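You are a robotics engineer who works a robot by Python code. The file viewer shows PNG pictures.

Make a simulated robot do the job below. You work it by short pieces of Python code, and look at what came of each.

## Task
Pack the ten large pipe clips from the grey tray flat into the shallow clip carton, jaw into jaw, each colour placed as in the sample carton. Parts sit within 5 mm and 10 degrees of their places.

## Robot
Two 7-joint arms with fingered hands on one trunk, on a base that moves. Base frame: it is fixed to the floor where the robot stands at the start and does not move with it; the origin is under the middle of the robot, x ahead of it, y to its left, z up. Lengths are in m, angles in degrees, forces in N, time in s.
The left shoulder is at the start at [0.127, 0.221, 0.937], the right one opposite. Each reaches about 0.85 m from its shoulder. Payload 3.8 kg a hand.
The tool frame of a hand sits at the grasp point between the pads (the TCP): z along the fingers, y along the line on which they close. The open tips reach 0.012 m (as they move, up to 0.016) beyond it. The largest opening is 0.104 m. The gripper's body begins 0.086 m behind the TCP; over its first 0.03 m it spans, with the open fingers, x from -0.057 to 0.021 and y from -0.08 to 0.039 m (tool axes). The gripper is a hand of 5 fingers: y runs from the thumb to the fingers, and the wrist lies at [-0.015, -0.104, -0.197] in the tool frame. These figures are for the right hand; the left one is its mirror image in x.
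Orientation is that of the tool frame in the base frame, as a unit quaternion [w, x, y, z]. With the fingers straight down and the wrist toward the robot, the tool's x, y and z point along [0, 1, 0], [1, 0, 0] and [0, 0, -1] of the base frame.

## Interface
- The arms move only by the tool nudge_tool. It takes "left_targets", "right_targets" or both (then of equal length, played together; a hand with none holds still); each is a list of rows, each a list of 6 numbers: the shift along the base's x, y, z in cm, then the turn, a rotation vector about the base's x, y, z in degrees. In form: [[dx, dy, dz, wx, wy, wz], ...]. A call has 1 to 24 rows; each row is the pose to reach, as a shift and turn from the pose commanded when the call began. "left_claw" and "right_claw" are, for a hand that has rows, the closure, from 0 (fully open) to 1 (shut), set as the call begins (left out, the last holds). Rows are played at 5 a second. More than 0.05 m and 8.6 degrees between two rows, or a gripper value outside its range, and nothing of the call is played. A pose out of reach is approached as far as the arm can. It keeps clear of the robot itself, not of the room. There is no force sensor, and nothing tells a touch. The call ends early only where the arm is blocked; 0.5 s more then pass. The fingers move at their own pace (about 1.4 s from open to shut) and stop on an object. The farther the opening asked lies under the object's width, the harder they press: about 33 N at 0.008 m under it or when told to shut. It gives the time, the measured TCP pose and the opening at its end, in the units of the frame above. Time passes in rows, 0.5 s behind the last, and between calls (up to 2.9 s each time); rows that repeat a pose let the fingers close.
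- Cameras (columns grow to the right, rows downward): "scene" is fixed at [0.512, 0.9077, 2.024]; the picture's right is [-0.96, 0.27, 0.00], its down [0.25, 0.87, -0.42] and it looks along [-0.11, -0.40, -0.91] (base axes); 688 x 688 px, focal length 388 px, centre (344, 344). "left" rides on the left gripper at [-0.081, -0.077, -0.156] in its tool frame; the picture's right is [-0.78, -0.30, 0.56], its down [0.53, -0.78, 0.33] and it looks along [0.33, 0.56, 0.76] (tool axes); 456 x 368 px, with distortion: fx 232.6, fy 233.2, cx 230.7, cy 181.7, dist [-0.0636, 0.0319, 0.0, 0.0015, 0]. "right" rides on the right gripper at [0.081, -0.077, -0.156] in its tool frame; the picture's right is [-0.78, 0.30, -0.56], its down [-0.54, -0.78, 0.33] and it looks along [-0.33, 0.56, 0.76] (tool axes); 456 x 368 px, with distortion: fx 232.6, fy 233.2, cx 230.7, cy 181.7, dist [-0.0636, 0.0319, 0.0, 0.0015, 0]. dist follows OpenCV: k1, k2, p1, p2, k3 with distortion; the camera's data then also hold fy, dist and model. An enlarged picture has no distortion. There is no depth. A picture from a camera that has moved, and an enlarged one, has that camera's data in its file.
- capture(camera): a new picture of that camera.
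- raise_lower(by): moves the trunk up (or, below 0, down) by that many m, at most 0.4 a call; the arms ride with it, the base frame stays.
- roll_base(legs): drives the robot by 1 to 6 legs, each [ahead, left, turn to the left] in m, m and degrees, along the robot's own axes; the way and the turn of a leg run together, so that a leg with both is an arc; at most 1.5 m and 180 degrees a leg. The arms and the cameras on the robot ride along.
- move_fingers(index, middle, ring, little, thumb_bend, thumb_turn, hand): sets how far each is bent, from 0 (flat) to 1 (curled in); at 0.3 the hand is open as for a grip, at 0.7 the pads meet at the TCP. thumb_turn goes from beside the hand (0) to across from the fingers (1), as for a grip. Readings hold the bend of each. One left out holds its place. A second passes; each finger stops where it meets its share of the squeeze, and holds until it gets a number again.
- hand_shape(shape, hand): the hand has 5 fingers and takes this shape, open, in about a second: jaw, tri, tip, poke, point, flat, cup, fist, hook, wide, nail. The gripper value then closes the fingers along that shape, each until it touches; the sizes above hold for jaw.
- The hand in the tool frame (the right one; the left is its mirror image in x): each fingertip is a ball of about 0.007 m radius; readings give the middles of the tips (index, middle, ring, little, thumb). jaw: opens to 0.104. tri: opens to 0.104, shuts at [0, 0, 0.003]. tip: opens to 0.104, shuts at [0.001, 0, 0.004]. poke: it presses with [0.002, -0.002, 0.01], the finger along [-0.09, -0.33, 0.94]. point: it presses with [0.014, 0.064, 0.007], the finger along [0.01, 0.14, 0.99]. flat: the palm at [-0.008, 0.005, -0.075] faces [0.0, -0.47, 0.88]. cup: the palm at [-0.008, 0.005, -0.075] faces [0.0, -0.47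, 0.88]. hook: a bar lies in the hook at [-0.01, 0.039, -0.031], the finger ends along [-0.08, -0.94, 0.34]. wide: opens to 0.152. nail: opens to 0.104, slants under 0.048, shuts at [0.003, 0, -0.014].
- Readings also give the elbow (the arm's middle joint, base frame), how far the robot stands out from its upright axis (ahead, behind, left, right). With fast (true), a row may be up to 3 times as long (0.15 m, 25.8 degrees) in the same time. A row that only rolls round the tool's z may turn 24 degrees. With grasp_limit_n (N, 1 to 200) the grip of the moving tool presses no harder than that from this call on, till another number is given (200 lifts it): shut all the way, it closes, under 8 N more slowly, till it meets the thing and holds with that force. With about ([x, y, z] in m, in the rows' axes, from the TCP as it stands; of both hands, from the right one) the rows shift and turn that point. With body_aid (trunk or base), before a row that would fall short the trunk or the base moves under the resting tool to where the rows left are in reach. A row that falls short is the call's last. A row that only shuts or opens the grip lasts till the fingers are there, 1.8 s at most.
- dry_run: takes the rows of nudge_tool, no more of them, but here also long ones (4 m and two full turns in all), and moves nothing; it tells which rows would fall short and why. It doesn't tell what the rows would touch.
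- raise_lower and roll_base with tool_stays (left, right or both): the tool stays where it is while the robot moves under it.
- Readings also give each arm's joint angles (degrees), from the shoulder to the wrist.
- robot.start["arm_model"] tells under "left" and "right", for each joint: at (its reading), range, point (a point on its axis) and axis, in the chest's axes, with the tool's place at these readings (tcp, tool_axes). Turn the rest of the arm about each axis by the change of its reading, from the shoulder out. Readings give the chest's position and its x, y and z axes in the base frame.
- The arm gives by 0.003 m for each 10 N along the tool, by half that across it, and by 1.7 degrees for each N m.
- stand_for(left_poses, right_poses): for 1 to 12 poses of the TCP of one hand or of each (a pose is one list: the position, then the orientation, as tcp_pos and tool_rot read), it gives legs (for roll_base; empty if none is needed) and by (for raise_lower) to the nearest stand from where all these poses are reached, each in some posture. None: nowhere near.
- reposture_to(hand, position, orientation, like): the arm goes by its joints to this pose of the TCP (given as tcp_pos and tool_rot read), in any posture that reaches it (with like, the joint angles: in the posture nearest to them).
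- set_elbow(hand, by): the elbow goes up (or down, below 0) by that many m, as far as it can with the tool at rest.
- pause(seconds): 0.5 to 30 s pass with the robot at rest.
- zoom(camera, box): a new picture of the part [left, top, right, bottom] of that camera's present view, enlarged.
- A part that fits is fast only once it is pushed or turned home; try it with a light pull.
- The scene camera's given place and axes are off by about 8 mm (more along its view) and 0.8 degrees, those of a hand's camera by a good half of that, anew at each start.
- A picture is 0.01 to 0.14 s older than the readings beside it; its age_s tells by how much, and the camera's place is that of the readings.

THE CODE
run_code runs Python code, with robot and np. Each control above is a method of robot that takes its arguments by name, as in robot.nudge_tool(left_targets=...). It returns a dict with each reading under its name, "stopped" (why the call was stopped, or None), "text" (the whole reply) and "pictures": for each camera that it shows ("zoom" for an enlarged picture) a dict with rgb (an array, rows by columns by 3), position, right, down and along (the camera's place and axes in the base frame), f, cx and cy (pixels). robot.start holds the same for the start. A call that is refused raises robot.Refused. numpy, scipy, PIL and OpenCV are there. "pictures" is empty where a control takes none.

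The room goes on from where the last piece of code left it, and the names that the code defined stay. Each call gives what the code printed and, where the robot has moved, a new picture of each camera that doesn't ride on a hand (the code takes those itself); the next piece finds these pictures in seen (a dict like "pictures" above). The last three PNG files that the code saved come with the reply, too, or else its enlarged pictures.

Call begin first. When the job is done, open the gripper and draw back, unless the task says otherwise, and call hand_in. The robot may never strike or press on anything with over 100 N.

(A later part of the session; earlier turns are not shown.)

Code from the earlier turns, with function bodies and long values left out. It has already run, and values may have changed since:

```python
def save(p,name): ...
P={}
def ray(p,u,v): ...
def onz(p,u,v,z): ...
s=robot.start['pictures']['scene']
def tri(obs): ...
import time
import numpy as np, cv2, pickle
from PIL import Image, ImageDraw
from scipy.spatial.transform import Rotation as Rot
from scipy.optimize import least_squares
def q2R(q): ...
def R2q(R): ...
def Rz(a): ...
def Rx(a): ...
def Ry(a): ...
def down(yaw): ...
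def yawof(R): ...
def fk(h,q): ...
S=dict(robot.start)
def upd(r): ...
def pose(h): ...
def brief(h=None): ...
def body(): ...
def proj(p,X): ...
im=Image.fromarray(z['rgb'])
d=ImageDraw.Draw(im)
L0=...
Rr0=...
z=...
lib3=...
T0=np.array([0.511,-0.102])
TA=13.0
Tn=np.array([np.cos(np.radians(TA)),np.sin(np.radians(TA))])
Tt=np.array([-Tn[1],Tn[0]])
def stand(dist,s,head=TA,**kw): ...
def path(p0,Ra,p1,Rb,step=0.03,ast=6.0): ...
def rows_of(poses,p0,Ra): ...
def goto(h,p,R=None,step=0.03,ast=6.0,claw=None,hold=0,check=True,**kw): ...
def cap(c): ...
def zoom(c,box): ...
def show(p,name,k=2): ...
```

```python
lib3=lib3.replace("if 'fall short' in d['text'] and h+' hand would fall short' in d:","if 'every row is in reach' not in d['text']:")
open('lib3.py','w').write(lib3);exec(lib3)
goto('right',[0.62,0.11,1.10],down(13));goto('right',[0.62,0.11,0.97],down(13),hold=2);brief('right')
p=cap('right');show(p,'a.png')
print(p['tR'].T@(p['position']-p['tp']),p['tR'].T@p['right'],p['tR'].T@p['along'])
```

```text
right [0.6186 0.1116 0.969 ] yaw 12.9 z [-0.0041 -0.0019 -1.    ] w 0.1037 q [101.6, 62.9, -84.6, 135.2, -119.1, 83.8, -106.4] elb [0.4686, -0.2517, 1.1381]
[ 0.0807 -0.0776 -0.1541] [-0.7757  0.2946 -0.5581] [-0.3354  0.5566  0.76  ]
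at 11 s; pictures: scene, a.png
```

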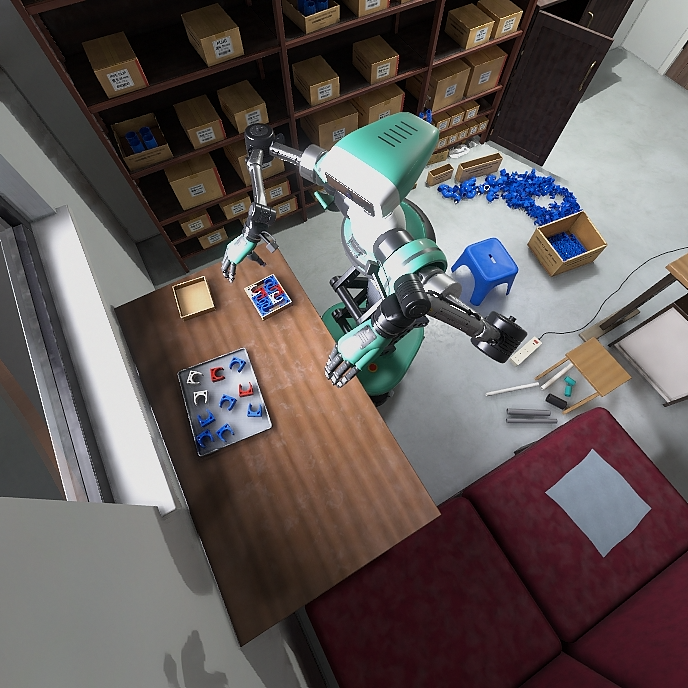

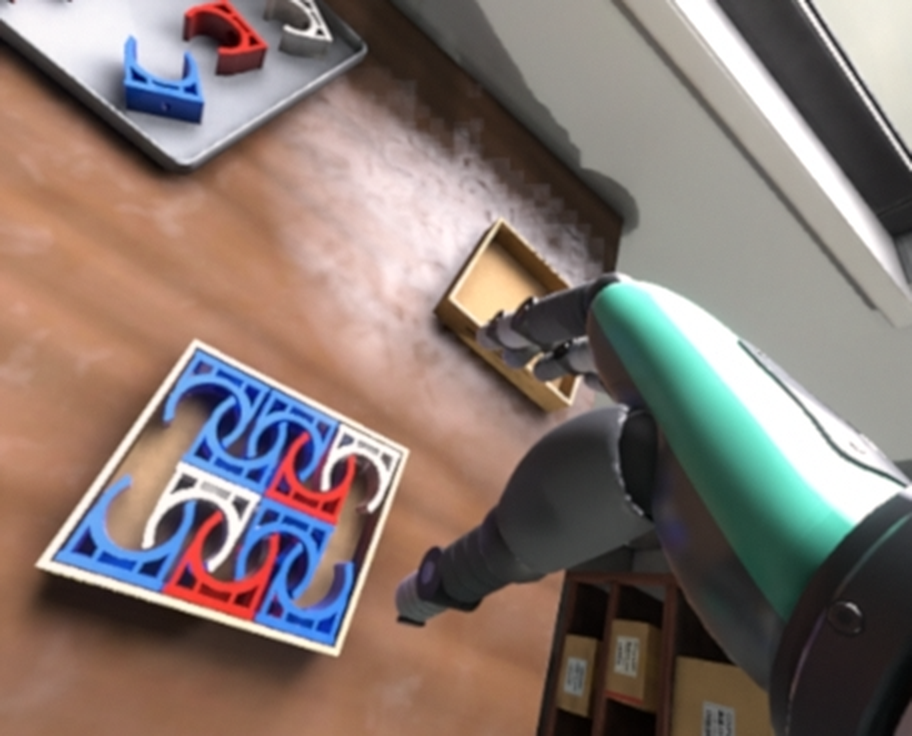

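```python
lib4=r'''
def mosaic(c,box,k=5,tile=(76,62)):
    # stitched undistorted picture of raw-pixel box, k times enlarged
    base=cap(c);l,t,r,b=box
    H,W=base['rgb'].shape[:2];l=max(l,0);t=max(t,0);r=min(r,W);b=min(b,H)
    nx=int(np.ceil((r-l)/(tile[0]-8)));ny=int(np.ceil((b-t)/(tile[1]-8)))
    xs=np.linspace(l,r-tile[0],nx) if nx>1 else [np.clip((l+r-tile[0])/2,0,W-tile[0])]
    ys=np.linspace(t,b-tile[1],ny) if ny>1 else [np.clip((t+b-tile[1])/2,0,H-tile[1])]
    ts=[zoom(c,[max(x,0),max(y,0),max(x,0)+tile[0],max(y,0)+tile[1]]) for y in ys for x in xs]
    f=base['f']*k
    ex=np.array([[(-z['cx'])/z['f'],(-z['cy'])/z['f'],(z['rgb'].shape[1]-z['cx'])/z['f'],(z['rgb'].shape[0]-z['cy'])/z['f']] for z in ts])
    x0,y0=ex[:,:2].min(0);x1,y1=ex[:,2:].max(0)
    cx,cy=-x0*f,-y0*f;Wm,Hm=int((x1-x0)*f),int((y1-y0)*f)
    acc=np.zeros((Hm,Wm,3),np.float32);wt=np.zeros((Hm,Wm),np.float32)
    for z in ts:
        sc=f/z['f'];h,w=z['rgb'].shape[:2]
        M=np.array([[sc,0,cx-(z['cx']-0.5)*sc-0.5],[0,sc,cy-(z['cy']-0.5)*sc-0.5]])
        yy,xx=np.mgrid[:h,:w];m=np.clip(np.minimum(np.minimum(xx,w-1-xx),np.minimum(yy,h-1-yy))-1,0,20).astype(np.float32)
        mw=cv2.warpAffine(m,M,(Wm,Hm));acc+=cv2.warpAffine(z['rgb'].astype(np.float32),M,(Wm,Hm),flags=cv2.INTER_LINEAR)*mw[...,None];wt+=mw
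    o={kk:ts[0][kk] for kk in ts[0] if kk!='rgb'}
    o.update(f=f,cx=cx-0.5,cy=cy-0.5,rgb=(acc/np.maximum(wt,1e-6)[...,None]).clip(0,255).astype(np.uint8),base=base)
    return o
def ortho(p,c,yaw,z,size=(0.15,0.15),res=0.00015):
    # top view on plane z; picture up = direction yaw, picture left = yaw+90
    W,H=int(size[0]/res),int(size[1]/res)
    u,v=np.meshgrid((np.arange(W)-W/2+.5)*res,(np.arange(H)-H/2+.5)*res)
    a=Rz(yaw);X=np.array([c[0],c[1],z])-v.reshape(-1,1)*a[:,0]-u.reshape(-1,1)*a[:,1]
    q=proj(p,X).astype(np.float32).reshape(H,W,2)
    return cv2.remap(p['rgb'],q[...,0],q[...,1],cv2.INTER_CUBIC)
def boxof(c,pts,m=6,base=None):
    q=proj(base or cap(c),pts);return [q[:,0].min()-m,q[:,1].min()-m,q[:,0].max()+m,q[:,1].max()+m]
'''
open('lib4.py','w').write(lib4);exec(lib4)
t=time.time()
m=mosaic('right',[12,162,212,335]);print(time.time()-t,m['rgb'].shape)
show(m,'a.png',1)
V=[m]
Image.fromarray(ortho(m,(0.58,0.15),16,0.872)).save('b.png')
print(S['clock'],robot.pause(seconds=0.5)['clock'])
```

```text
11.971793174743652 (900, 1043, 3)
10.7 11.2
at 11 s; pictures: scene, a.png, b.png
```

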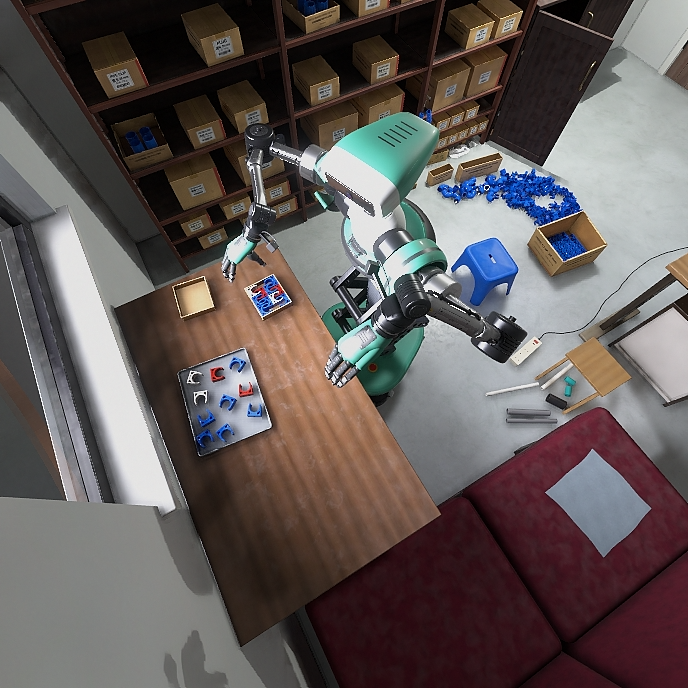

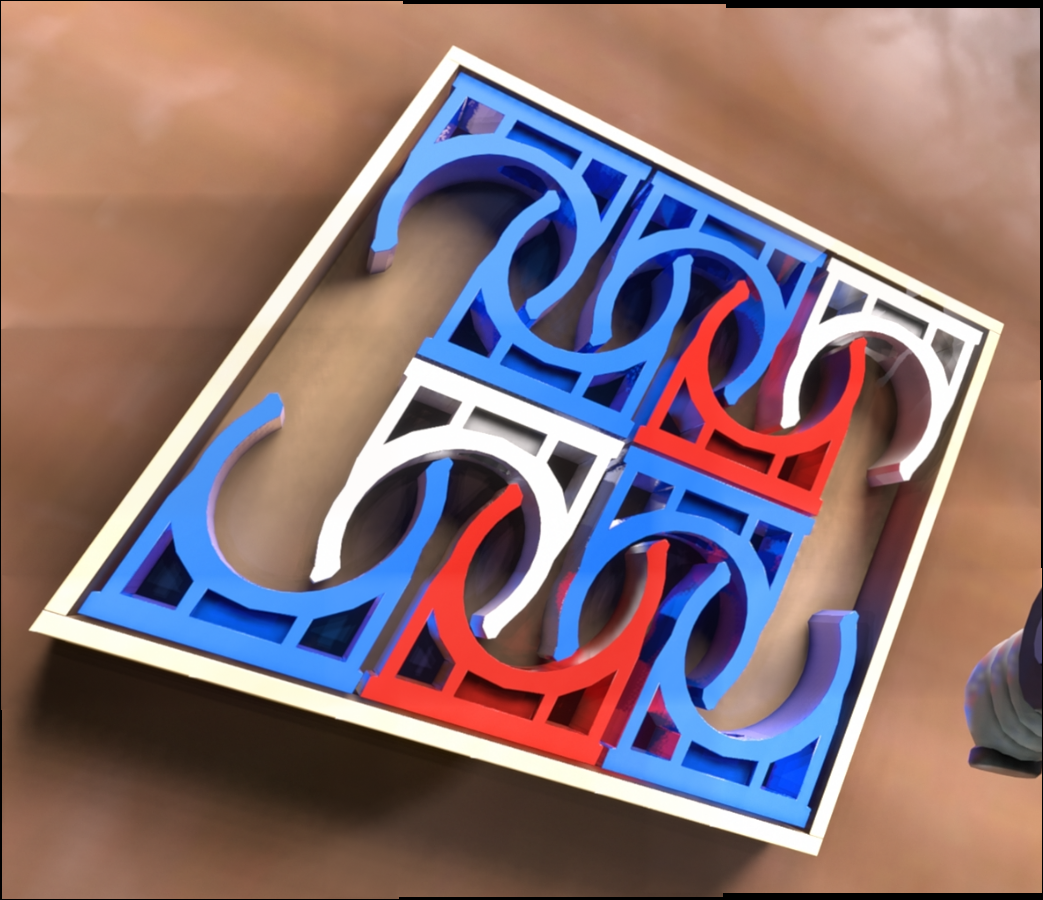

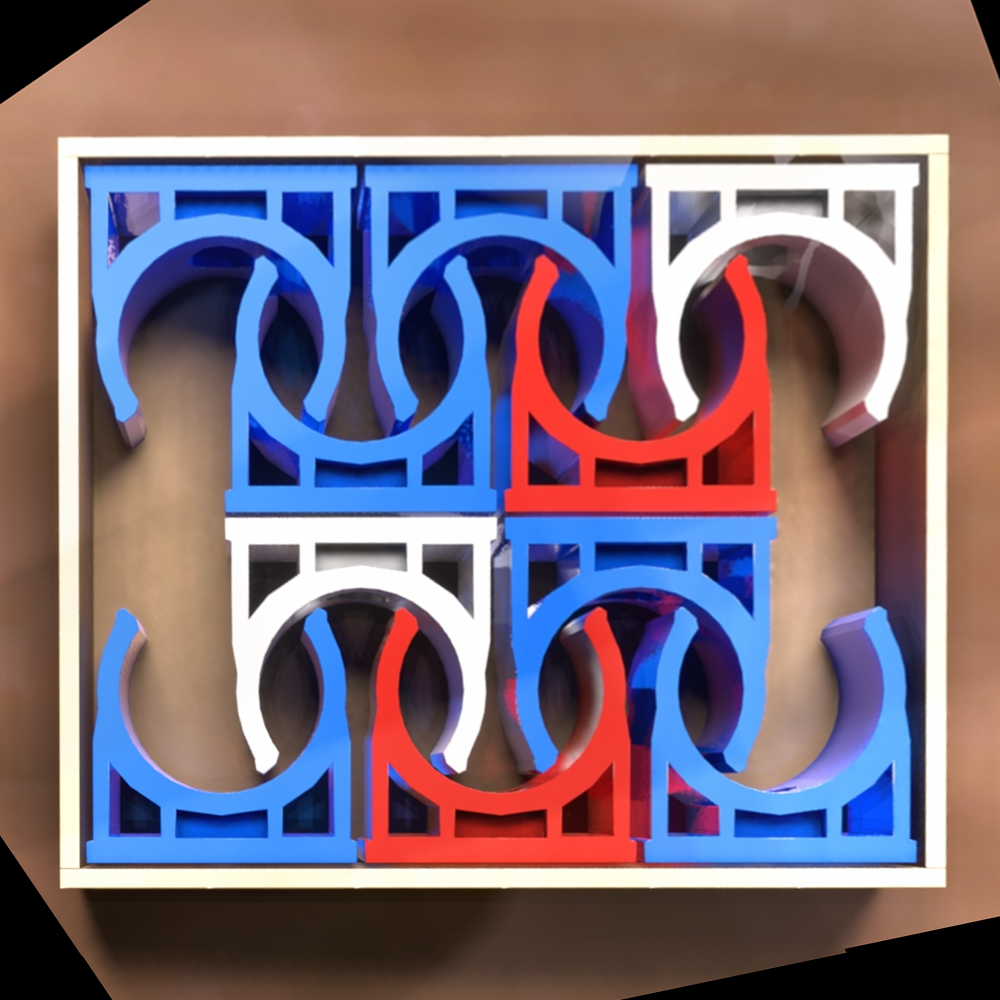

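```python
SC=np.array([0.58,0.15,0.872])
def rectpts(c,yaw,a=0.058,b=0.068):
    return np.array([np.array(c)+Rz(yaw)@np.array([sx*a,sy*b,0]) for sx,sy in [(-1,-1),(1,-1),(1,1),(-1,1)]])
spts=rectpts(SC,16)
def viewpose(c,R,off):  # put point c at tool coordinates off
    return np.array(c)-R@np.array(off)
todo=[(down(40),[0.05,-0.02,0.08]),(down(70),[0.045,-0.01,0.10]),(down(100),[0.05,-0.02,0.08]),(down(60),[0.04,0.04,0.16])]
for R,off in todo:
    goto('right',viewpose(SC,R,off),R,hold=2);brief('right')
    m=mosaic('right',boxof('right',spts,8));V.append(m)
    print(m['tR'].T@(m['position']-m['tp']),m['rgb'].shape)
Image.fromarray(np.vstack([np.hstack([ortho(v,SC,16,0.872,res=0.0003) for v in V[i:i+2]]) for i in (1,3)])).save('a.png')
```

```text
right [0.63   0.1245 0.9548] yaw 40.3 z [ 0.007   0.0056 -1.    ] w 0.1037 q [97.7, 67.7, -84.1, 130.8, -111.2, 64.0, -138.9] elb [0.45, -0.2686, 1.1287]
[ 0.0823 -0.0802 -0.1545] (1054, 1078, 3)
Traceback (most recent call last):
  File "code13", line 10, in <module>
    goto('right',viewpose(SC,R,off),R,hold=2);brief('right')
    ~~~~^^^^^^^^^^^^^^^^^^^^^^^^^^^^^^^^^^^^^
RuntimeError: right hand would fall short: row 5, 6, 7 (row 5: joint 7 at its end (1 is at the shoulder); short by 0.003 m and 5.0 degrees; another posture of the arm reaches the last pose; with body_aid the robot looks for a place from which the rows are in reach)
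right fingertips at the last pose, as now bent (base frame): [[0.638, 0.2, 0.969], [0.654, 0.195, 0.968], [0.67, 0.189, 0.972], [0.684, 0.182, 0.991], [0.603, 0.088, 0.97]]
at 13 s; pictures: scene, 085_zoom.png, 086_zoom.png, 087_zoom.png
```

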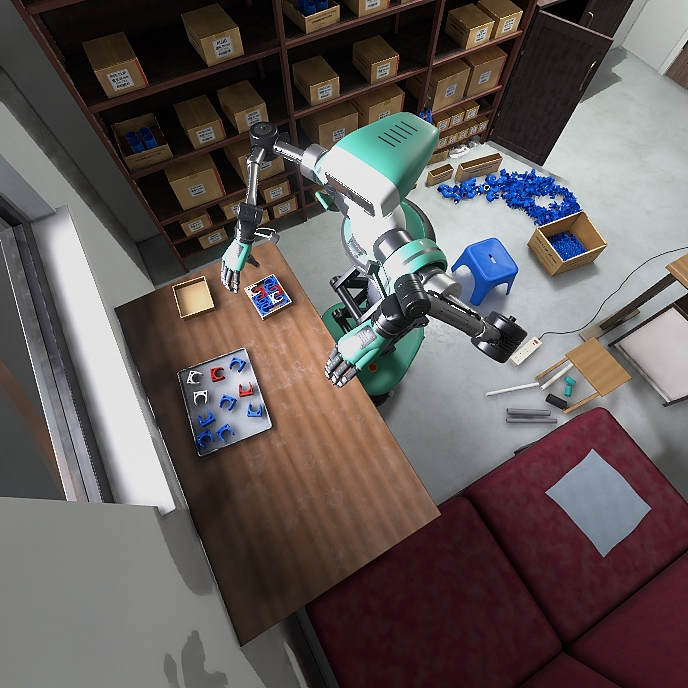

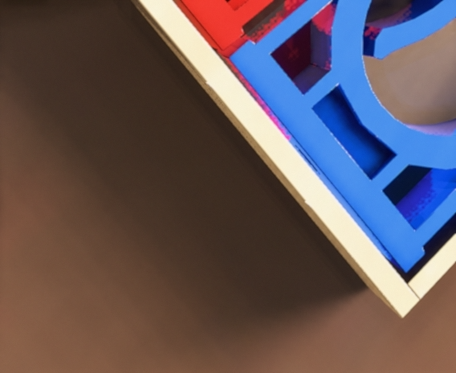

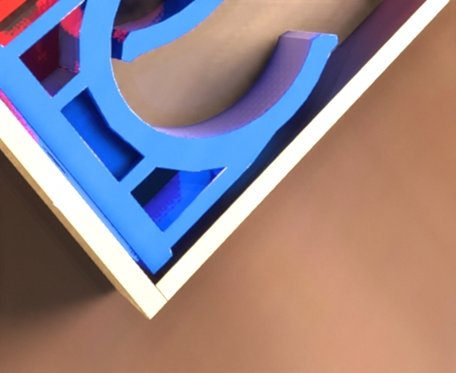

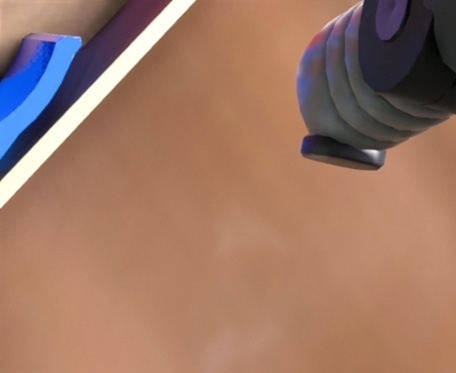

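```python
todo=[(down(55),[0.04,0.04,0.16]),(Ry(-20)@down(13),[0.04,0.0,0.09]),(Rx(-20)@down(0),[0.04,0.0,0.09]),(down(-20),[0.05,-0.02,0.08]),(down(-45),[0.04,0.02,0.12])]
for R,off in todo:
    try: goto('right',viewpose(SC,R,off),R,hold=2);brief('right')
    except RuntimeError as e: print(e);continue
    m=mosaic('right',boxof('right',spts,8));V.append(m)
    print(m['tR'].T@(m['position']-m['tp']),m['rgb'].shape)
ims=[ortho(v,SC,16,0.872,res=0.0004) for v in V]
while len(ims)%4: ims.append(ims[0]*0)
Image.fromarray(np.vstack([np.hstack(ims[i:i+4]) for i in range(0,len(ims),4)])).save('a.png')
pickle.dump(V,open('V.pkl','wb'))
```

```text
right [0.588  0.0941 1.0342] yaw 54.7 z [-0.0037 -0.0051 -1.    ] w 0.1037 q [103.9, 75.6, -74.4, 132.7, -86.3, 68.8, -161.7] elb [0.4159, -0.2917, 1.1444]
[ 0.081  -0.0776 -0.1528] (703, 678, 3)
right hand would fall short: row 3, 4, 5, 6, 7, 8, 9, 10 (row 3: joint 4 at its end (1 is at the shoulder); short by 0.006 m and 3.0 degrees; the last pose is in reach with the trunk moved by 0.15 m; with body_aid the robot looks for a place from which the rows are in reach)
right fingertips at the last pose, as now bent (base frame): [[0.61, 0.13, 0.974], [0.615, 0.114, 0.975], [0.617, 0.097, 0.98], [0.612, 0.082, 0.998], [0.504, 0.098, 0.936]]
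right [0.5809 0.1444 0.9676] yaw 0.4 z [ 0.0093 -0.3453 -0.9384] w 0.1037 q [112.9, 34.2, -98.3, 127.6, -113.9, 109.0, -85.4] elb [0.5333, -0.1262, 1.1939]
[ 0.0816 -0.0784 -0.1547] (827, 832, 3)
right [0.5808 0.0958 0.9534] yaw -20.2 z [-0.0029  0.0077 -1.    ] w 0.1037 q [116.8, 52.6, -103.4, 138.6, -114.7, 99.7, -62.7] elb [0.4898, -0.2099, 1.1892]
[ 0.0814 -0.0774 -0.1528] (863, 918, 3)
right [0.5385 0.1349 0.9913] yaw -44.7 z [ 0.0018  0.0008 -1.    ] w 0.1037 q [131.2, 30.7, -107.7, 129.6, -86.6, 105.3, -30.4] elb [0.5064, -0.1182, 1.2722]
[ 0.081  -0.0777 -0.1545] (816, 862, 3)
at 20 s; pictures: scene, a.png
```

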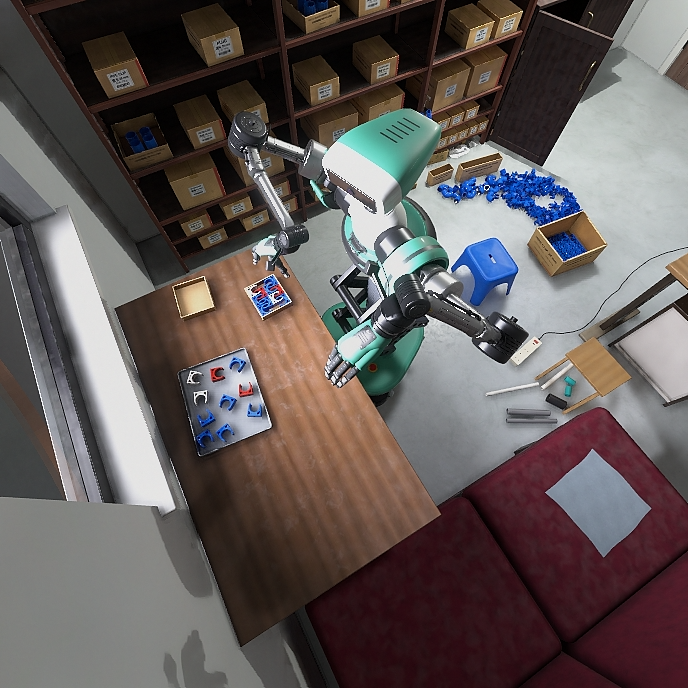

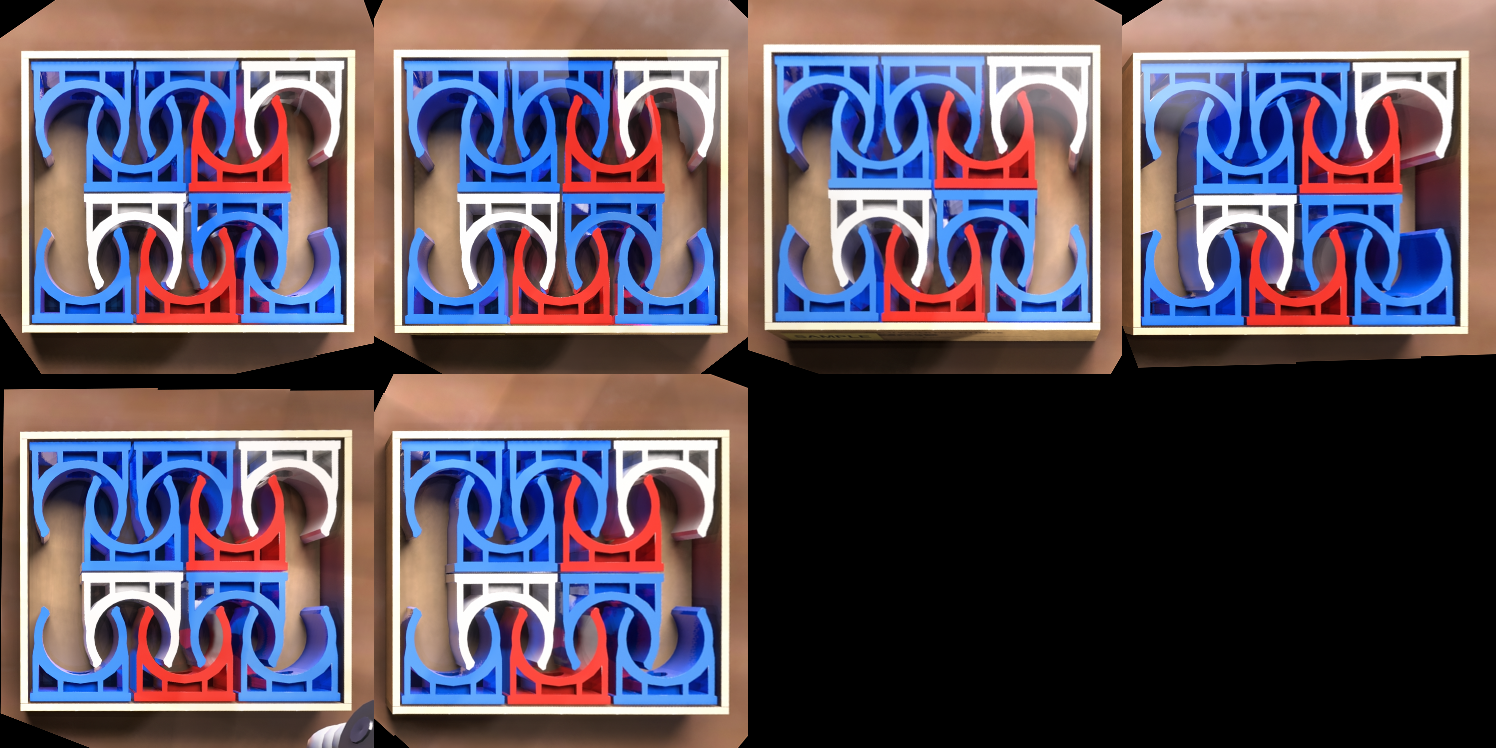

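```python
def opx(u,v,c=SC,yaw=16,res=0.00015,N=1000):
    return np.array(c)+Rz(yaw)@np.array([-(v-N/2+.5)*res,-(u-N/2+.5)*res,0])
cw=opx(361,517);cr=opx(641,511)
def clipview(p,back,head,z,res=0.00005):
    c=back+Rz(head)@np.array([0.02,0,0]);return ortho(p,c,head,z,size=(0.046,0.046),res=res)
def grid(a,res=0.00005):
    im=Image.fromarray(a);d=ImageDraw.Draw(im);N=a.shape[0]
    for mm in range(-20,21,5):
        u=N/2+mm*0.001/res;d.line([(u,0),(u,N)],fill=(0,255,0));d.text((u+2,2),str(mm),fill='black')
    for mm in range(0,41,5):
        v=N/2-(mm-20)*0.001/res;d.line([(0,v),(N,v)],fill=(0,255,0));d.text((2,v+2),str(mm),fill='black')
    return im
grid(clipview(V[0],cw,196,0.872)).save('a.png');grid(clipview(V[0],cr,16,0.872)).save('b.png')
```

```text
at 20 s; pictures: a.png, b.png
```

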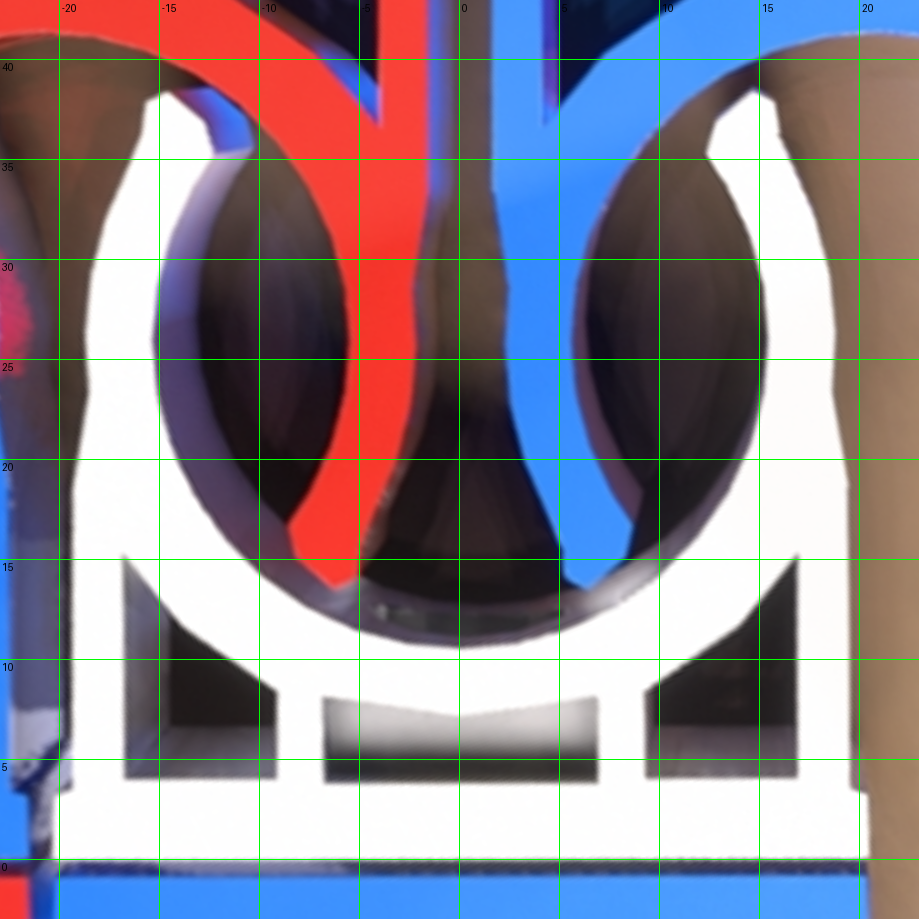

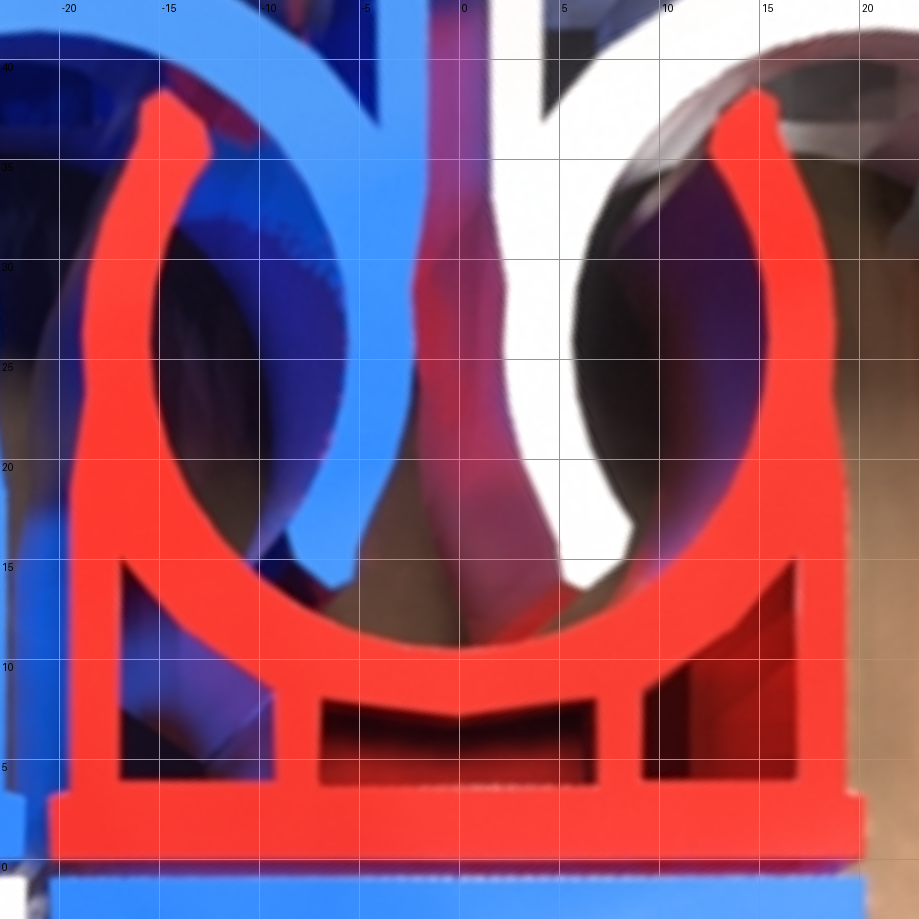

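```python
lib5=r'''
half=[(20.4,0),(20.4,3.2),(19.45,3.5),(19.45,18.5),(18.65,23.5),(18.8,26.0),(18.5,29.3),(17.7,32.2),(15.95,36.2),(15.8,37.9),(14.7,38.5),(12.8,37.0),(12.4,35.3),(14.5,31.4),(15.2,28.6)]
half+=[(15.4*np.cos(a),26+15.4*np.sin(a)) for a in np.radians(np.arange(0,-90,-10))]
_out=half+[(0,10.6)]+[(-x,y) for x,y in half[::-1]]
_c=[(9.2,4.0),(9.2,8.4),(13.8,11.6),(16.9,15.2),(16.9,4.0)]
_m=[(-6.85,3.75),(-6.85,8.1),(0,7.1),(6.85,8.1),(6.85,3.75)]
KS=1.0
def clip_polys():
    # clip frame: origin middle of back edge on top face, x toward the opening, y to the left
    return [np.array([(y,-x,0) for x,y in P])*0.001*KS for P in (_out,_c,[(-x,y) for x,y in _c[::-1]],_m)]
def samp(polys,ds=0.0012):
    X=[];T=[]
    for P in polys:
        for a,b in zip(P,np.roll(P,-1,0)):
            L=np.linalg.norm(b-a)
            if L<0.0009: continue
            n=max(1,int(round(L/ds)))
            for i in range(n): X.append(a+(b-a)*(i+.5)/n);T.append((b-a)/L)
    return np.array(X),np.array(T)   # material lies left of the tangent, seen from above
def rect(a,b,z=0,ccw=True):
    P=np.array([(-a,-b,z),(a,-b,z),(a,b,z),(-a,b,z)],float);return P if ccw else P[::-1]
def TT(R,t):
    M=np.eye(4);M[:3,:3]=R;M[:3,3]=t;return M
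def T2(x,y,z,yaw): return TT(Rz(yaw),[x,y,z])
def ap(M,X): return np.asarray(X,float)@M[:3,:3].T+M[:3,3]
def T6(v): return TT(Rot.from_rotvec(v[3:]).as_matrix(),v[:3])
def v6(M): return np.r_[M[:3,3],Rot.from_matrix(M[:3,:3]).as_rotvec()]
inv=np.linalg.inv
def camT(p):
    U,_,Vt=np.linalg.svd(np.c_[p['right'],p['down'],p['along']]);return TT(U@Vt,p['position'])
def withT(p,M): return dict(p,position=M[:3,3],right=M[:3,0],down=M[:3,1],along=M[:3,2])
def pj(p,Xc): return np.c_[p['cx']+p['f']*Xc[:,0]/Xc[:,2],p['cy']+p['f']*Xc[:,1]/Xc[:,2]]
def prep(p):
    if 'g' not in p: p['g']=cv2.GaussianBlur(p['rgb'].astype(np.float32),(0,0),0.8)
    return p['g']
def edges(p,M,X,T,rng,minc=5.0,col=None):
    # M: object->camera. returns found pixel, normal, weight
    g=prep(p);q=pj(p,ap(M,X));t=pj(p,ap(M,X+T*1e-4))-q;t/=np.linalg.norm(t,axis=1,keepdims=True)
    N=np.c_[T[:,1],-T[:,0],0*T[:,0]];n=np.c_[t[:,1],-t[:,0]]
    sg=np.sign(np.sum((pj(p,ap(M,X+N*1e-4))-q)*n,1));sg[sg==0]=1;n*=sg[:,None]
    ss=np.arange(-rng-3,rng+3.01,0.5);pr=0
    for o in (-1,0,1):
        Q=(q[:,None]+ss[None,:,None]*n[:,None]+o*t[:,None]).astype(np.float32)
        pr=pr+cv2.remap(g,Q[...,0],Q[...,1],cv2.INTER_LINEAR,borderMode=cv2.BORDER_CONSTANT,borderValue=(np.nan,)*3)/3
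    gr=np.linalg.norm(pr[:,7:-5]-pr[:,5:-7],axis=2);s2=ss[6:-6]
    sc=np.sqrt(np.nan_to_num(gr))*np.exp(-0.5*(s2/(rng*0.8))**2)
    if col is not None:
        ins=pr[:,:-12];sc=sc*(0.05+np.exp(-0.5*(np.nan_to_num(np.linalg.norm(ins-col,axis=2),nan=999)/45)**2))
    gr=np.nan_to_num(gr)
    pk=np.zeros_like(gr,bool);pk[:,1:-1]=(gr[:,1:-1]>=gr[:,:-2])&(gr[:,1:-1]>gr[:,2:]);sc=sc*pk
    i=np.clip(sc.argmax(1),1,len(s2)-2);k=np.arange(len(q));a,b,c=gr[k,i-1],gr[k,i],gr[k,i+1]
    d=s2[i]+0.5*np.clip(0.5*(a-c)/np.minimum(a-2*b+c,-1e-6),-1,1)
    w=((b>minc)&(sc[k,i]>0))*np.clip(b/15,0,1)
    if col is not None: w=w*(np.nan_to_num(np.linalg.norm(ins[k,i]-col,axis=1),nan=999)<90)
    return q+d[:,None]*n,n,w
def overlay(p,items,name,k=1,crop=None):
    im=Image.fromarray(p['rgb']);im=im.resize((int(im.width*k),int(im.height*k)),Image.LANCZOS);d=ImageDraw.Draw(im)
    for M,polys,col in items:
        for P in polys:
            q=(pj(p,ap(M,P))+0.5)*k-0.5;d.line([tuple(a) for a in q]+[tuple(q[0])],fill=col)
    if crop: im=im.crop([int(c*k) for c in crop])
    if name: im.save(name)
    return im
'''
open('lib5.py','w').write(lib5);exec(lib5)
CX,CT=samp(clip_polys())
def layout(pitch,xo,xi):
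    L=[]
    for y in (-pitch,0,pitch): L.append(T2(-xo,y,0,0))
    for y in (-pitch/2,pitch/2): L.append(T2(-xi,y,0,180))
    for y in (-pitch/2,pitch/2): L.append(T2(xi,y,0,0))
    for y in (-pitch,0,pitch): L.append(T2(xo,y,0,180))
    return L
def smodel(g):
    pitch,xo,xi,a,b,th,dh=g
    Xs=[];Ts=[]
    for M in layout(pitch,xo,xi): Xs.append(ap(M,CX));Ts.append(CT@M[:3,:3].T)
    for P,P0 in [(rect(a,b,dh),rect(.056,.066)),(rect(a-th,b-th,dh,False),rect(.056,.066,0,False))]:
        for p0,p1 in zip(P,np.roll(P,-1,0)):
            f=np.linspace(.04,.96,80)[:,None];Xs.append(p0+(p1-p0)*f);Ts.append(np.tile((p1-p0)/np.linalg.norm(p1-p0),(80,1)))
    return np.vstack(Xs),np.vstack(Ts)
g=np.array([0.042,0.0523,0.0004,0.056,0.066,0.003,0.002])
# coarse start from the bright rim
Ms=[]
for v in V:
    o=ortho(v,SC,16,0.872,res=0.0003);o0=ortho(V[0],SC,16,0.872,res=0.0003)
    rr=cv2.matchTemplate(o,o0[50:-50,25:-25],cv2.TM_CCOEFF_NORMED);dv,du=np.unravel_index(rr.argmax(),rr.shape)
    c=opx(502+(du-25)*2,514+(dv-50)*2);Ms.append(inv(camT(v))@T2(*c,16))
for rng in (10,7,5,3,2,2):
    X,T=smodel(g);E=[edges(v,M,X,T,rng) for v,M in zip(V,Ms)]
    def res(x):
        X,T=smodel(x[:7]);r=[]
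        for i,(v,M,(q,n,w)) in enumerate(zip(V,Ms,E)):
            r.append(np.sum((pj(v,ap(M@T6(x[7+6*i:13+6*i]),X))-q)*n,1)*w)
        return np.concatenate(r)
    so=least_squares(res,np.r_[g,np.zeros(6*len(V))],loss='cauchy',f_scale=max(0.6,rng/4),x_scale=1e-3,max_nfev=12)
    g=so.x[:7];Ms=[M@T6(so.x[7+6*i:13+6*i]) for i,M in enumerate(Ms)]
    print(rng,g*1000,np.median(np.abs(so.fun)))
i=3
overlay(V[i],[(Ms[i]@L,clip_polys(),'lime') for L in layout(*g[:3])]+[(Ms[i],[rect(g[3],g[4],g[6]),rect(g[3]-g[5],g[4]-g[5],g[6])],'lime')],'a.png',1.3)
for v,M in zip(V,Ms):
    W=camT(v)@M;print(W[:3,3],Rot.from_matrix(W[:3,:3]).as_euler('xyz',degrees=True))
```

```text
10 [41.9741 52.3084  0.3372 55.9463 66.1672  2.9642  1.4964] 0.20560733198805137
7 [41.9946 52.3081  0.3641 55.9887 66.2014  2.9619  1.4759] 0.17646425648907924
5 [42.0046 52.3128  0.389  56.0191 66.2224  2.9635  1.4493] 0.16302561871650006
3 [42.0061 52.3128  0.3922 56.0294 66.2281  2.9657  1.4355] 0.1574377180764514
2 [42.007  52.3119  0.3926 56.0354 66.2313  2.9671  1.4265] 0.1554090982271849
2 [42.0071 52.3119  0.3923 56.0346 66.2312  2.9671  1.4286] 0.15493971613603558
[0.578  0.1492 0.8718] [-0.2939 -0.6557 16.0679]
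[0.5777 0.1493 0.8725] [-0.0534 -0.6584 16.0196]
[0.578  0.1499 0.8751] [ 0.1769 -0.5123 16.0129]
[0.576  0.1536 0.8723] [-0.3965 -0.4105 16.2028]
[0.576  0.1494 0.8703] [-0.5993 -0.4053 16.12  ]
[0.5751 0.1502 0.874 ] [-0.6741 -0.249  16.0529]
at 20 s; pictures: a.png
```

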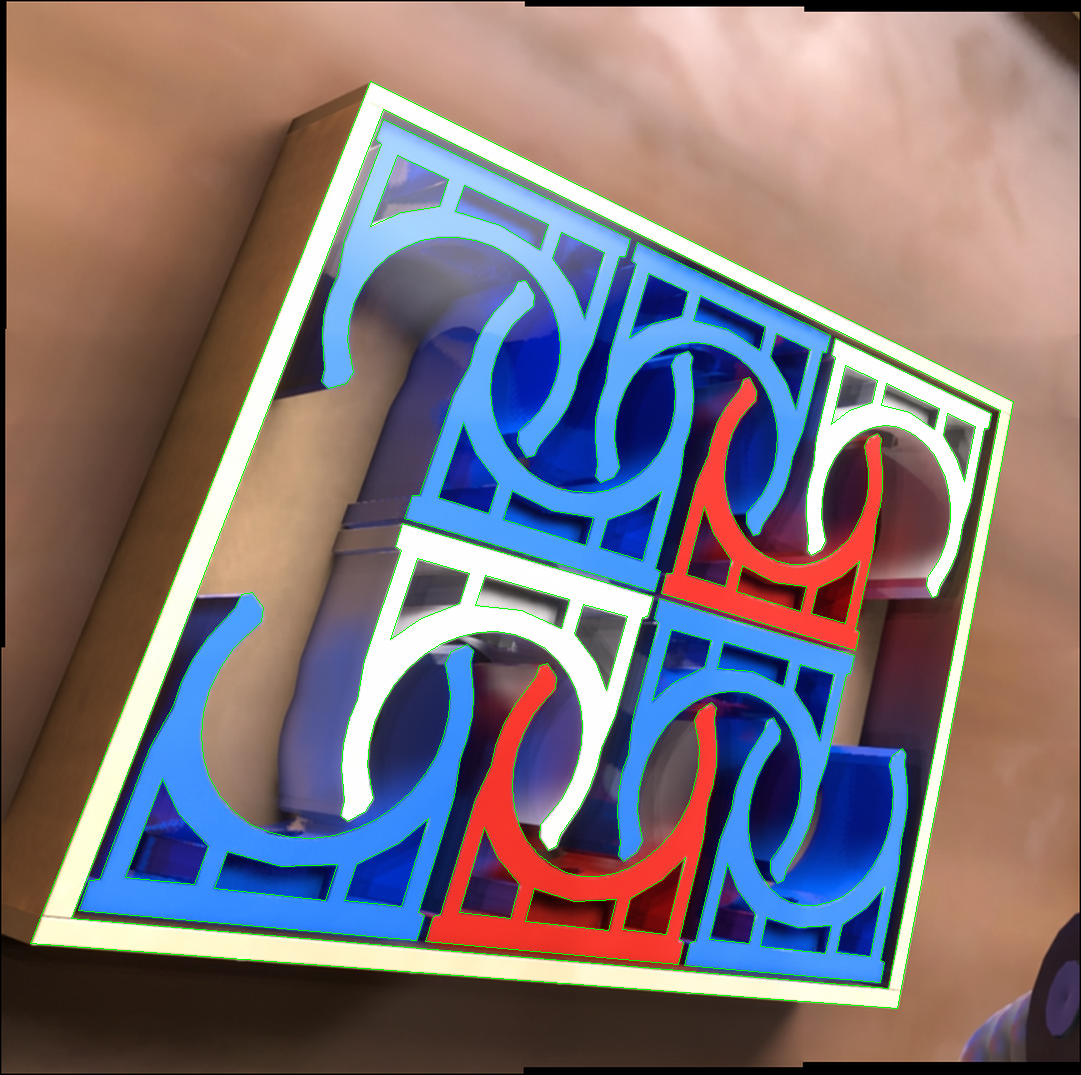

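```python
Xn=np.mean([inv(TT(v['tR'],v['tp']))@camT(v) for v in V],0);U,_,Vt=np.linalg.svd(Xn[:3,:3]);Xn[:3,:3]=U@Vt
print(Xn)
def he(mode):
    def res(x):
        W=T2(x[0],x[1],x[2],np.degrees(x[3]));r=[]
        for v,M in zip(V,Ms):
            M=M.copy();M[:3,3]*=x[10]
            H=TT(v['tR'],v['tp']) if mode=='tcp' else camT(v)@inv(Xn)
            Hp=W@inv(M)@inv(Xn@T6(x[4:10]));e=v6(inv(Hp)@H)
            r+=list(e[:3]/0.0006)+list(e[3:]/0.003)
        return np.r_[r,x[4:7]/0.004,x[7:10]/0.008]
    so=least_squares(res,np.r_[SC,np.radians(16),np.zeros(6),1],x_scale=1e-3)
    sd=np.sqrt(np.diag(inv(so.jac.T@so.jac)))
    print(mode,so.x,'\nsd',sd);print(so.fun[:-6].reshape(-1,6)*np.r_[[0.6]*3,[0.172]*3]);return so.x
xa=he('tcp');xb=he('cam')
```

```text
[[-0.7767 -0.5338 -0.3345  0.0813]
 [ 0.2949 -0.7773  0.5558 -0.0782]
 [-0.5567  0.333   0.7611 -0.1539]
 [ 0.      0.      0.      1.    ]]
tcp [ 0.5762  0.1526  0.8616  0.2775 -0.0023 -0.0022 -0.0025 -0.0084 -0.0079  0.0006  1.0445] 
sd [0.0005 0.0004 0.0017 0.005  0.0012 0.0009 0.0019 0.0031 0.0019 0.0038 0.0063]
[[ 0.4837 -1.0948  0.6256 -0.0146  0.0584 -0.0019]
 [-0.6485  1.122  -0.5884 -0.0887 -0.0596 -0.1048]
 [ 0.0983 -0.2242 -0.7077  0.0867  0.0345  0.0982]
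 [ 0.0609  0.498   0.5304 -0.0458 -0.0195 -0.0235]
 [-0.1967 -0.859  -0.0978 -0.0091 -0.0883  0.0038]
 [ 0.1166  0.5662  0.2695 -0.0156  0.0575 -0.0005]]
cam [ 0.5764  0.1516  0.8609  0.2787 -0.0032 -0.0008  0.0013 -0.0077 -0.0083 -0.0003  1.0322] 
sd [0.0005 0.0004 0.0017 0.005  0.0012 0.0009 0.0019 0.0031 0.0019 0.0038 0.0063]
[[-0.2308  0.0877  0.3195 -0.0674 -0.0296 -0.0187]
 [ 0.0001 -0.6896 -0.7982  0.0248 -0.0894  0.0234]
 [-0.1128  0.5836 -0.2126  0.0934  0.0453  0.0324]
 [ 0.1093 -0.1256 -0.2165  0.0513 -0.04    0.0297]
 [ 0.2706 -0.113   1.3609 -0.0765 -0.0161 -0.0769]
 [-0.0921  0.2469 -0.51   -0.1063  0.1165 -0.0079]]
at 20 s; pictures: none, as the robot has not moved
```

```python
def fit_obj(p,M,X,T,rngs=(10,6,3,2),dof=6,col=None,prior=None):
    idx={6:[0,1,2,3,4,5],4:[0,1,2,5],3:[0,1,5]}[dof]
    for rng in rngs:
        q,n,w=edges(p,M,X,T,rng,col=col)
        def full(x):
            v=np.zeros(6);v[idx]=x;return v
        f=lambda x:np.sum((pj(p,ap(M@T6(full(x)),X))-q)*n,1)*w
        so=least_squares(f,np.zeros(len(idx)),loss='cauchy',f_scale=max(0.5,rng/4),x_scale=1e-3,max_nfev=15)
        M=M@T6(full(so.x))
    ok=(w>0.3)&(np.abs(so.fun)<0.8*np.maximum(w,1e-6))
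    return M,ok.mean()
SC=np.array([0.5765,0.152,0.862]);spts=rectpts(SC,16,0.06,0.07)
def sample_view():
    m=mosaic('right',boxof('right',spts,8))
    W=T2(*xb[:3],np.degrees(xb[3]));M=inv(camT(m)@T6(xb[4:10]))@W;M[:3,3]/=xb[10]
    M,ok=fit_obj(m,M,*smodel(g),rngs=(14,10,6,3,2,2));print('ok',ok)
    V.append(m);Ms.append(M)
for R,pt in [(down(0),[0.60,0.12,1.16]),(down(0),[0.60,-0.04,1.12]),(down(0),[0.63,0.12,0.94]),(down(-30),[0.56,0.24,1.08]),(down(13),[0.68,0.05,1.05])]:
    try: goto('right',pt,R,hold=2);brief('right')
    except RuntimeError as e: print(e);continue
    sample_view()
xa=he('tcp');xb=he('cam')
show(V[-1],'a.png',1)
```

```text
right [0.5978 0.1208 1.1599] yaw 0.1 z [-0.0014 -0.0042 -1.    ] w 0.1037 q [147.2, 49.6, -99.1, 120.4, -85.9, 93.8, -99.5] elb [0.4413, -0.2119, 1.2911]
ok 0.9810289389067524
right [ 0.5996 -0.0399  1.1191] yaw -0.0 z [-0.0014 -0.0042 -1.    ] w 0.1037 q [148.0, 85.0, -101.2, 133.5, -93.4, 96.5, -121.3] elb [0.358, -0.3193, 1.1713]
ok 0.6440514469453377
right [0.6318 0.1198 0.9393] yaw -0.1 z [-0.0014  0.0042 -1.    ] w 0.1037 q [122.7, 52.6, -115.4, 131.0, -120.6, 77.5, -83.3] elb [0.4858, -0.2153, 1.2115]
ok 0.9614147909967846
right [0.5594 0.2403 1.0817] yaw -30.3 z [ 0.0025  0.0037 -1.    ] w 0.1037 q [141.0, 15.1, -104.2, 108.7, -80.2, 100.4, -52.0] elb [0.4762, -0.0462, 1.3336]
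ok 0.9713826366559486
right [0.6794 0.0486 1.0504] yaw 13.2 z [ 0.0044 -0.0009 -1.    ] w 0.1037 q [139.5, 68.1, -114.6, 123.3, -101.1, 71.7, -123.2] elb [0.4196, -0.275, 1.2172]
ok 0.7218649517684887
tcp [ 0.5763  0.1524  0.8619  0.2749 -0.0031 -0.0021 -0.0001 -0.01   -0.0072  0.0024  1.0345] 
sd [0.0004 0.0004 0.0016 0.0024 0.001  0.0007 0.0014 0.0016 0.0012 0.002  0.0019]
[[ 0.6289 -0.6461  0.7481 -0.0008  0.0579 -0.0089]
 [-0.5964  1.5796 -0.3129 -0.0744 -0.0582 -0.1119]
 [ 0.0783 -0.3633 -1.1949  0.1007  0.034   0.0912]
 [ 0.267   0.5237  0.6694 -0.0833 -0.0183 -0.0214]
 [-0.1287 -0.5942  0.1794  0.0062 -0.0888 -0.0033]
 [ 0.1277  0.3686  0.1831 -0.0013  0.0578 -0.0076]
 [-0.6355 -1.0961  0.5494  0.005   0.0781  0.0022]
 [ 0.1528  0.1813  0.5877  0.0608 -0.1428  0.0075]
 [ 0.8665 -0.1763  0.0406  0.0373 -0.0527  0.0195]
 [-0.1022  0.465  -0.8964 -0.0077  0.1666 -0.024 ]
 [-0.7377 -0.2572 -0.5744 -0.1307 -0.046   0.0059]]
cam [ 0.5763  0.1514  0.861   0.2792 -0.003  -0.0007  0.001  -0.0076 -0.0083 -0.0004  1.0334] 
sd [0.0004 0.0004 0.0016 0.0024 0.001  0.0007 0.0014 0.0016 0.0012 0.002  0.0019]
[[-0.2735 -0.0183  0.4339 -0.067  -0.0296 -0.0021]
 [-0.0933 -0.7282 -0.6997  0.0252 -0.0897  0.04  ]
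 [-0.2345  0.6423 -0.0267  0.0937  0.0454  0.049 ]
 [ 0.1224 -0.2182 -0.1794  0.0607 -0.0402  0.0447]
 [ 0.2596 -0.3097  1.4595 -0.0763 -0.016  -0.0603]
 [-0.1151  0.0236 -0.3701 -0.1059  0.1164  0.0087]
 [-0.6483 -0.3302  0.0294  0.1055  0.0479 -0.0466]
 [-0.1692 -0.0824  0.4738  0.0801 -0.0569 -0.0138]
 [ 0.6993 -0.387   0.3439 -0.0695 -0.0412 -0.0131]
 [ 0.0043  0.8289 -0.2327 -0.0463  0.1348 -0.0233]
 [ 0.3962  0.5749 -1.2821 -0.0804 -0.0857  0.0012]]
at 31 s; pictures: scene, a.png
```

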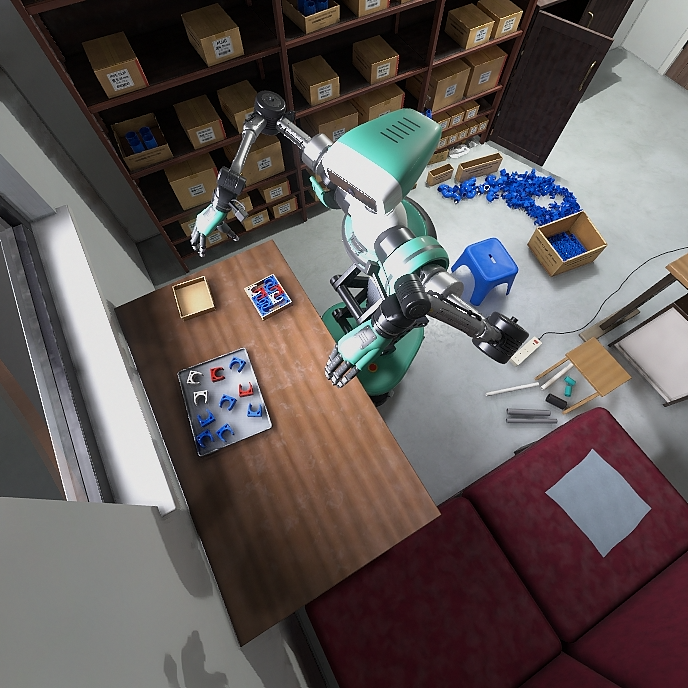

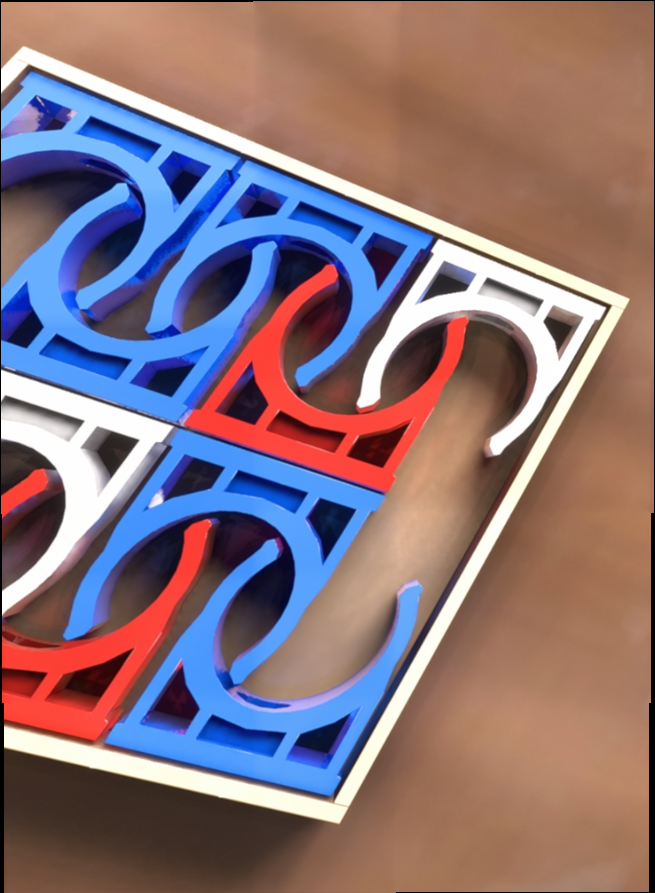

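```python
KS=1.034
G=g*KS;print(G*1000)
Msm=[]
for M in Ms:
    M=M.copy();M[:3,3]*=KS;Msm.append(M)
CX,CT=samp(clip_polys())
XC={'right':T6((xa[4:10]+xb[4:10])/2)};XN={'right':Xn}
def hgt(p,M,top,uv):
    zs=np.arange(0,0.04,0.0001);q=pj(p,ap(M,[np.array(top)-[0,0,z] for z in zs]));e=np.linalg.norm(q-uv,axis=1);return zs[e.argmin()],e.min()
print('wall',hgt(V[3],Msm[3],[G[3],G[4],G[6]],np.array([289,129])/1.3))
L=layout(*G[:3])
print('clip',hgt(V[3],Msm[3],ap(L[6],[[0.0032*KS,0.0204*KS,0]])[0],np.array([343,505])/1.3),hgt(V[3],Msm[3],ap(L[4],[[0.0032*KS,-0.0204*KS,0]])[0],np.array([334,553])/1.3))
def camW(p):
    c=p['cam'];A=camT(p);B=TT(p['tR'],p['tp'])@XN[c]
    return A@T6(v6(inv(A)@B)*0.35)@XC[c]
def toolW(p): return camW(p)@inv(XN[p['cam']]@XC[p['cam']])
print(XN['right']@XC['right'])
goto('right',[0.62,0.26,1.05],down(13))
ims=[]
for sh in ['tip','tri','nail']:
    upd(robot.hand_shape(shape=sh,hand='right'))
    for cl in (0.5,0.85):
        upd(robot.nudge_tool(right_targets=[[0]*6]*3,right_claw=cl))
        print(sh,cl,S['right_grip_width'],S['right_bend'],S['right_fingertips'])
    ims.append(zoom('right',[150,130,330,290])['rgb'])
    L_=cap('left');b=boxof('left',[pose('right')[0]+[0,0,0.03]],45,L_);ims.append(zoom('left',b)['rgb'])
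print([i.shape for i in ims])
ims=[cv2.resize(i,(456,373)) for i in ims]
Image.fromarray(np.vstack([np.hstack(ims[0::2]),np.hstack(ims[1::2])])).save('a.png');show(L_,'b.png')
```

```text
[43.4353 54.0905  0.4056 57.9398 68.4831  3.068   1.4772]
wall (np.float64(0.028300000000000002), np.float64(6.596489432992262))
clip (np.float64(0.0218), np.float64(1.105480614030214)) (np.float64(0.019200000000000002), np.float64(1.7841327578926283))
[[-0.7798 -0.5301 -0.3331  0.0843]
 [ 0.2984 -0.7824  0.5466 -0.0777]
 [-0.5504  0.3268  0.7683 -0.1523]
 [ 0.      0.      0.      1.    ]]
tip 0.5 0.0511 [0.5, 0.93, 0.95, 0.96, 0.5, 1.0] [[0.0, 0.0328, 0.0038], [-0.0085, -0.0037, -0.0467], [-0.0245, -0.0076, -0.0553], [-0.0364, -0.0077, -0.061], [0.0001, -0.0339, 0.0026]]
tip 0.85 0.0138 [0.63, 0.93, 0.95, 0.96, 0.65, 1.0] [[0.0013, 0.0151, 0.0048], [-0.009, -0.0032, -0.0473], [-0.0245, -0.0076, -0.0553], [-0.0359, -0.0079, -0.0621], [-0.0004, -0.0156, 0.0026]]
Traceback (most recent call last):
  File "code19", line 27, in <module>
    L_=cap('left');b=boxof('left',[pose('right')[0]+[0,0,0.03]],45,L_);ims.append(zoom('left',b)['rgb'])
                                                                                  ~~~~^^^^^^^^^^
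Refused: 530 is not a number from 0 to 456
at 38 s; pictures: scene, 210_zoom.png
```

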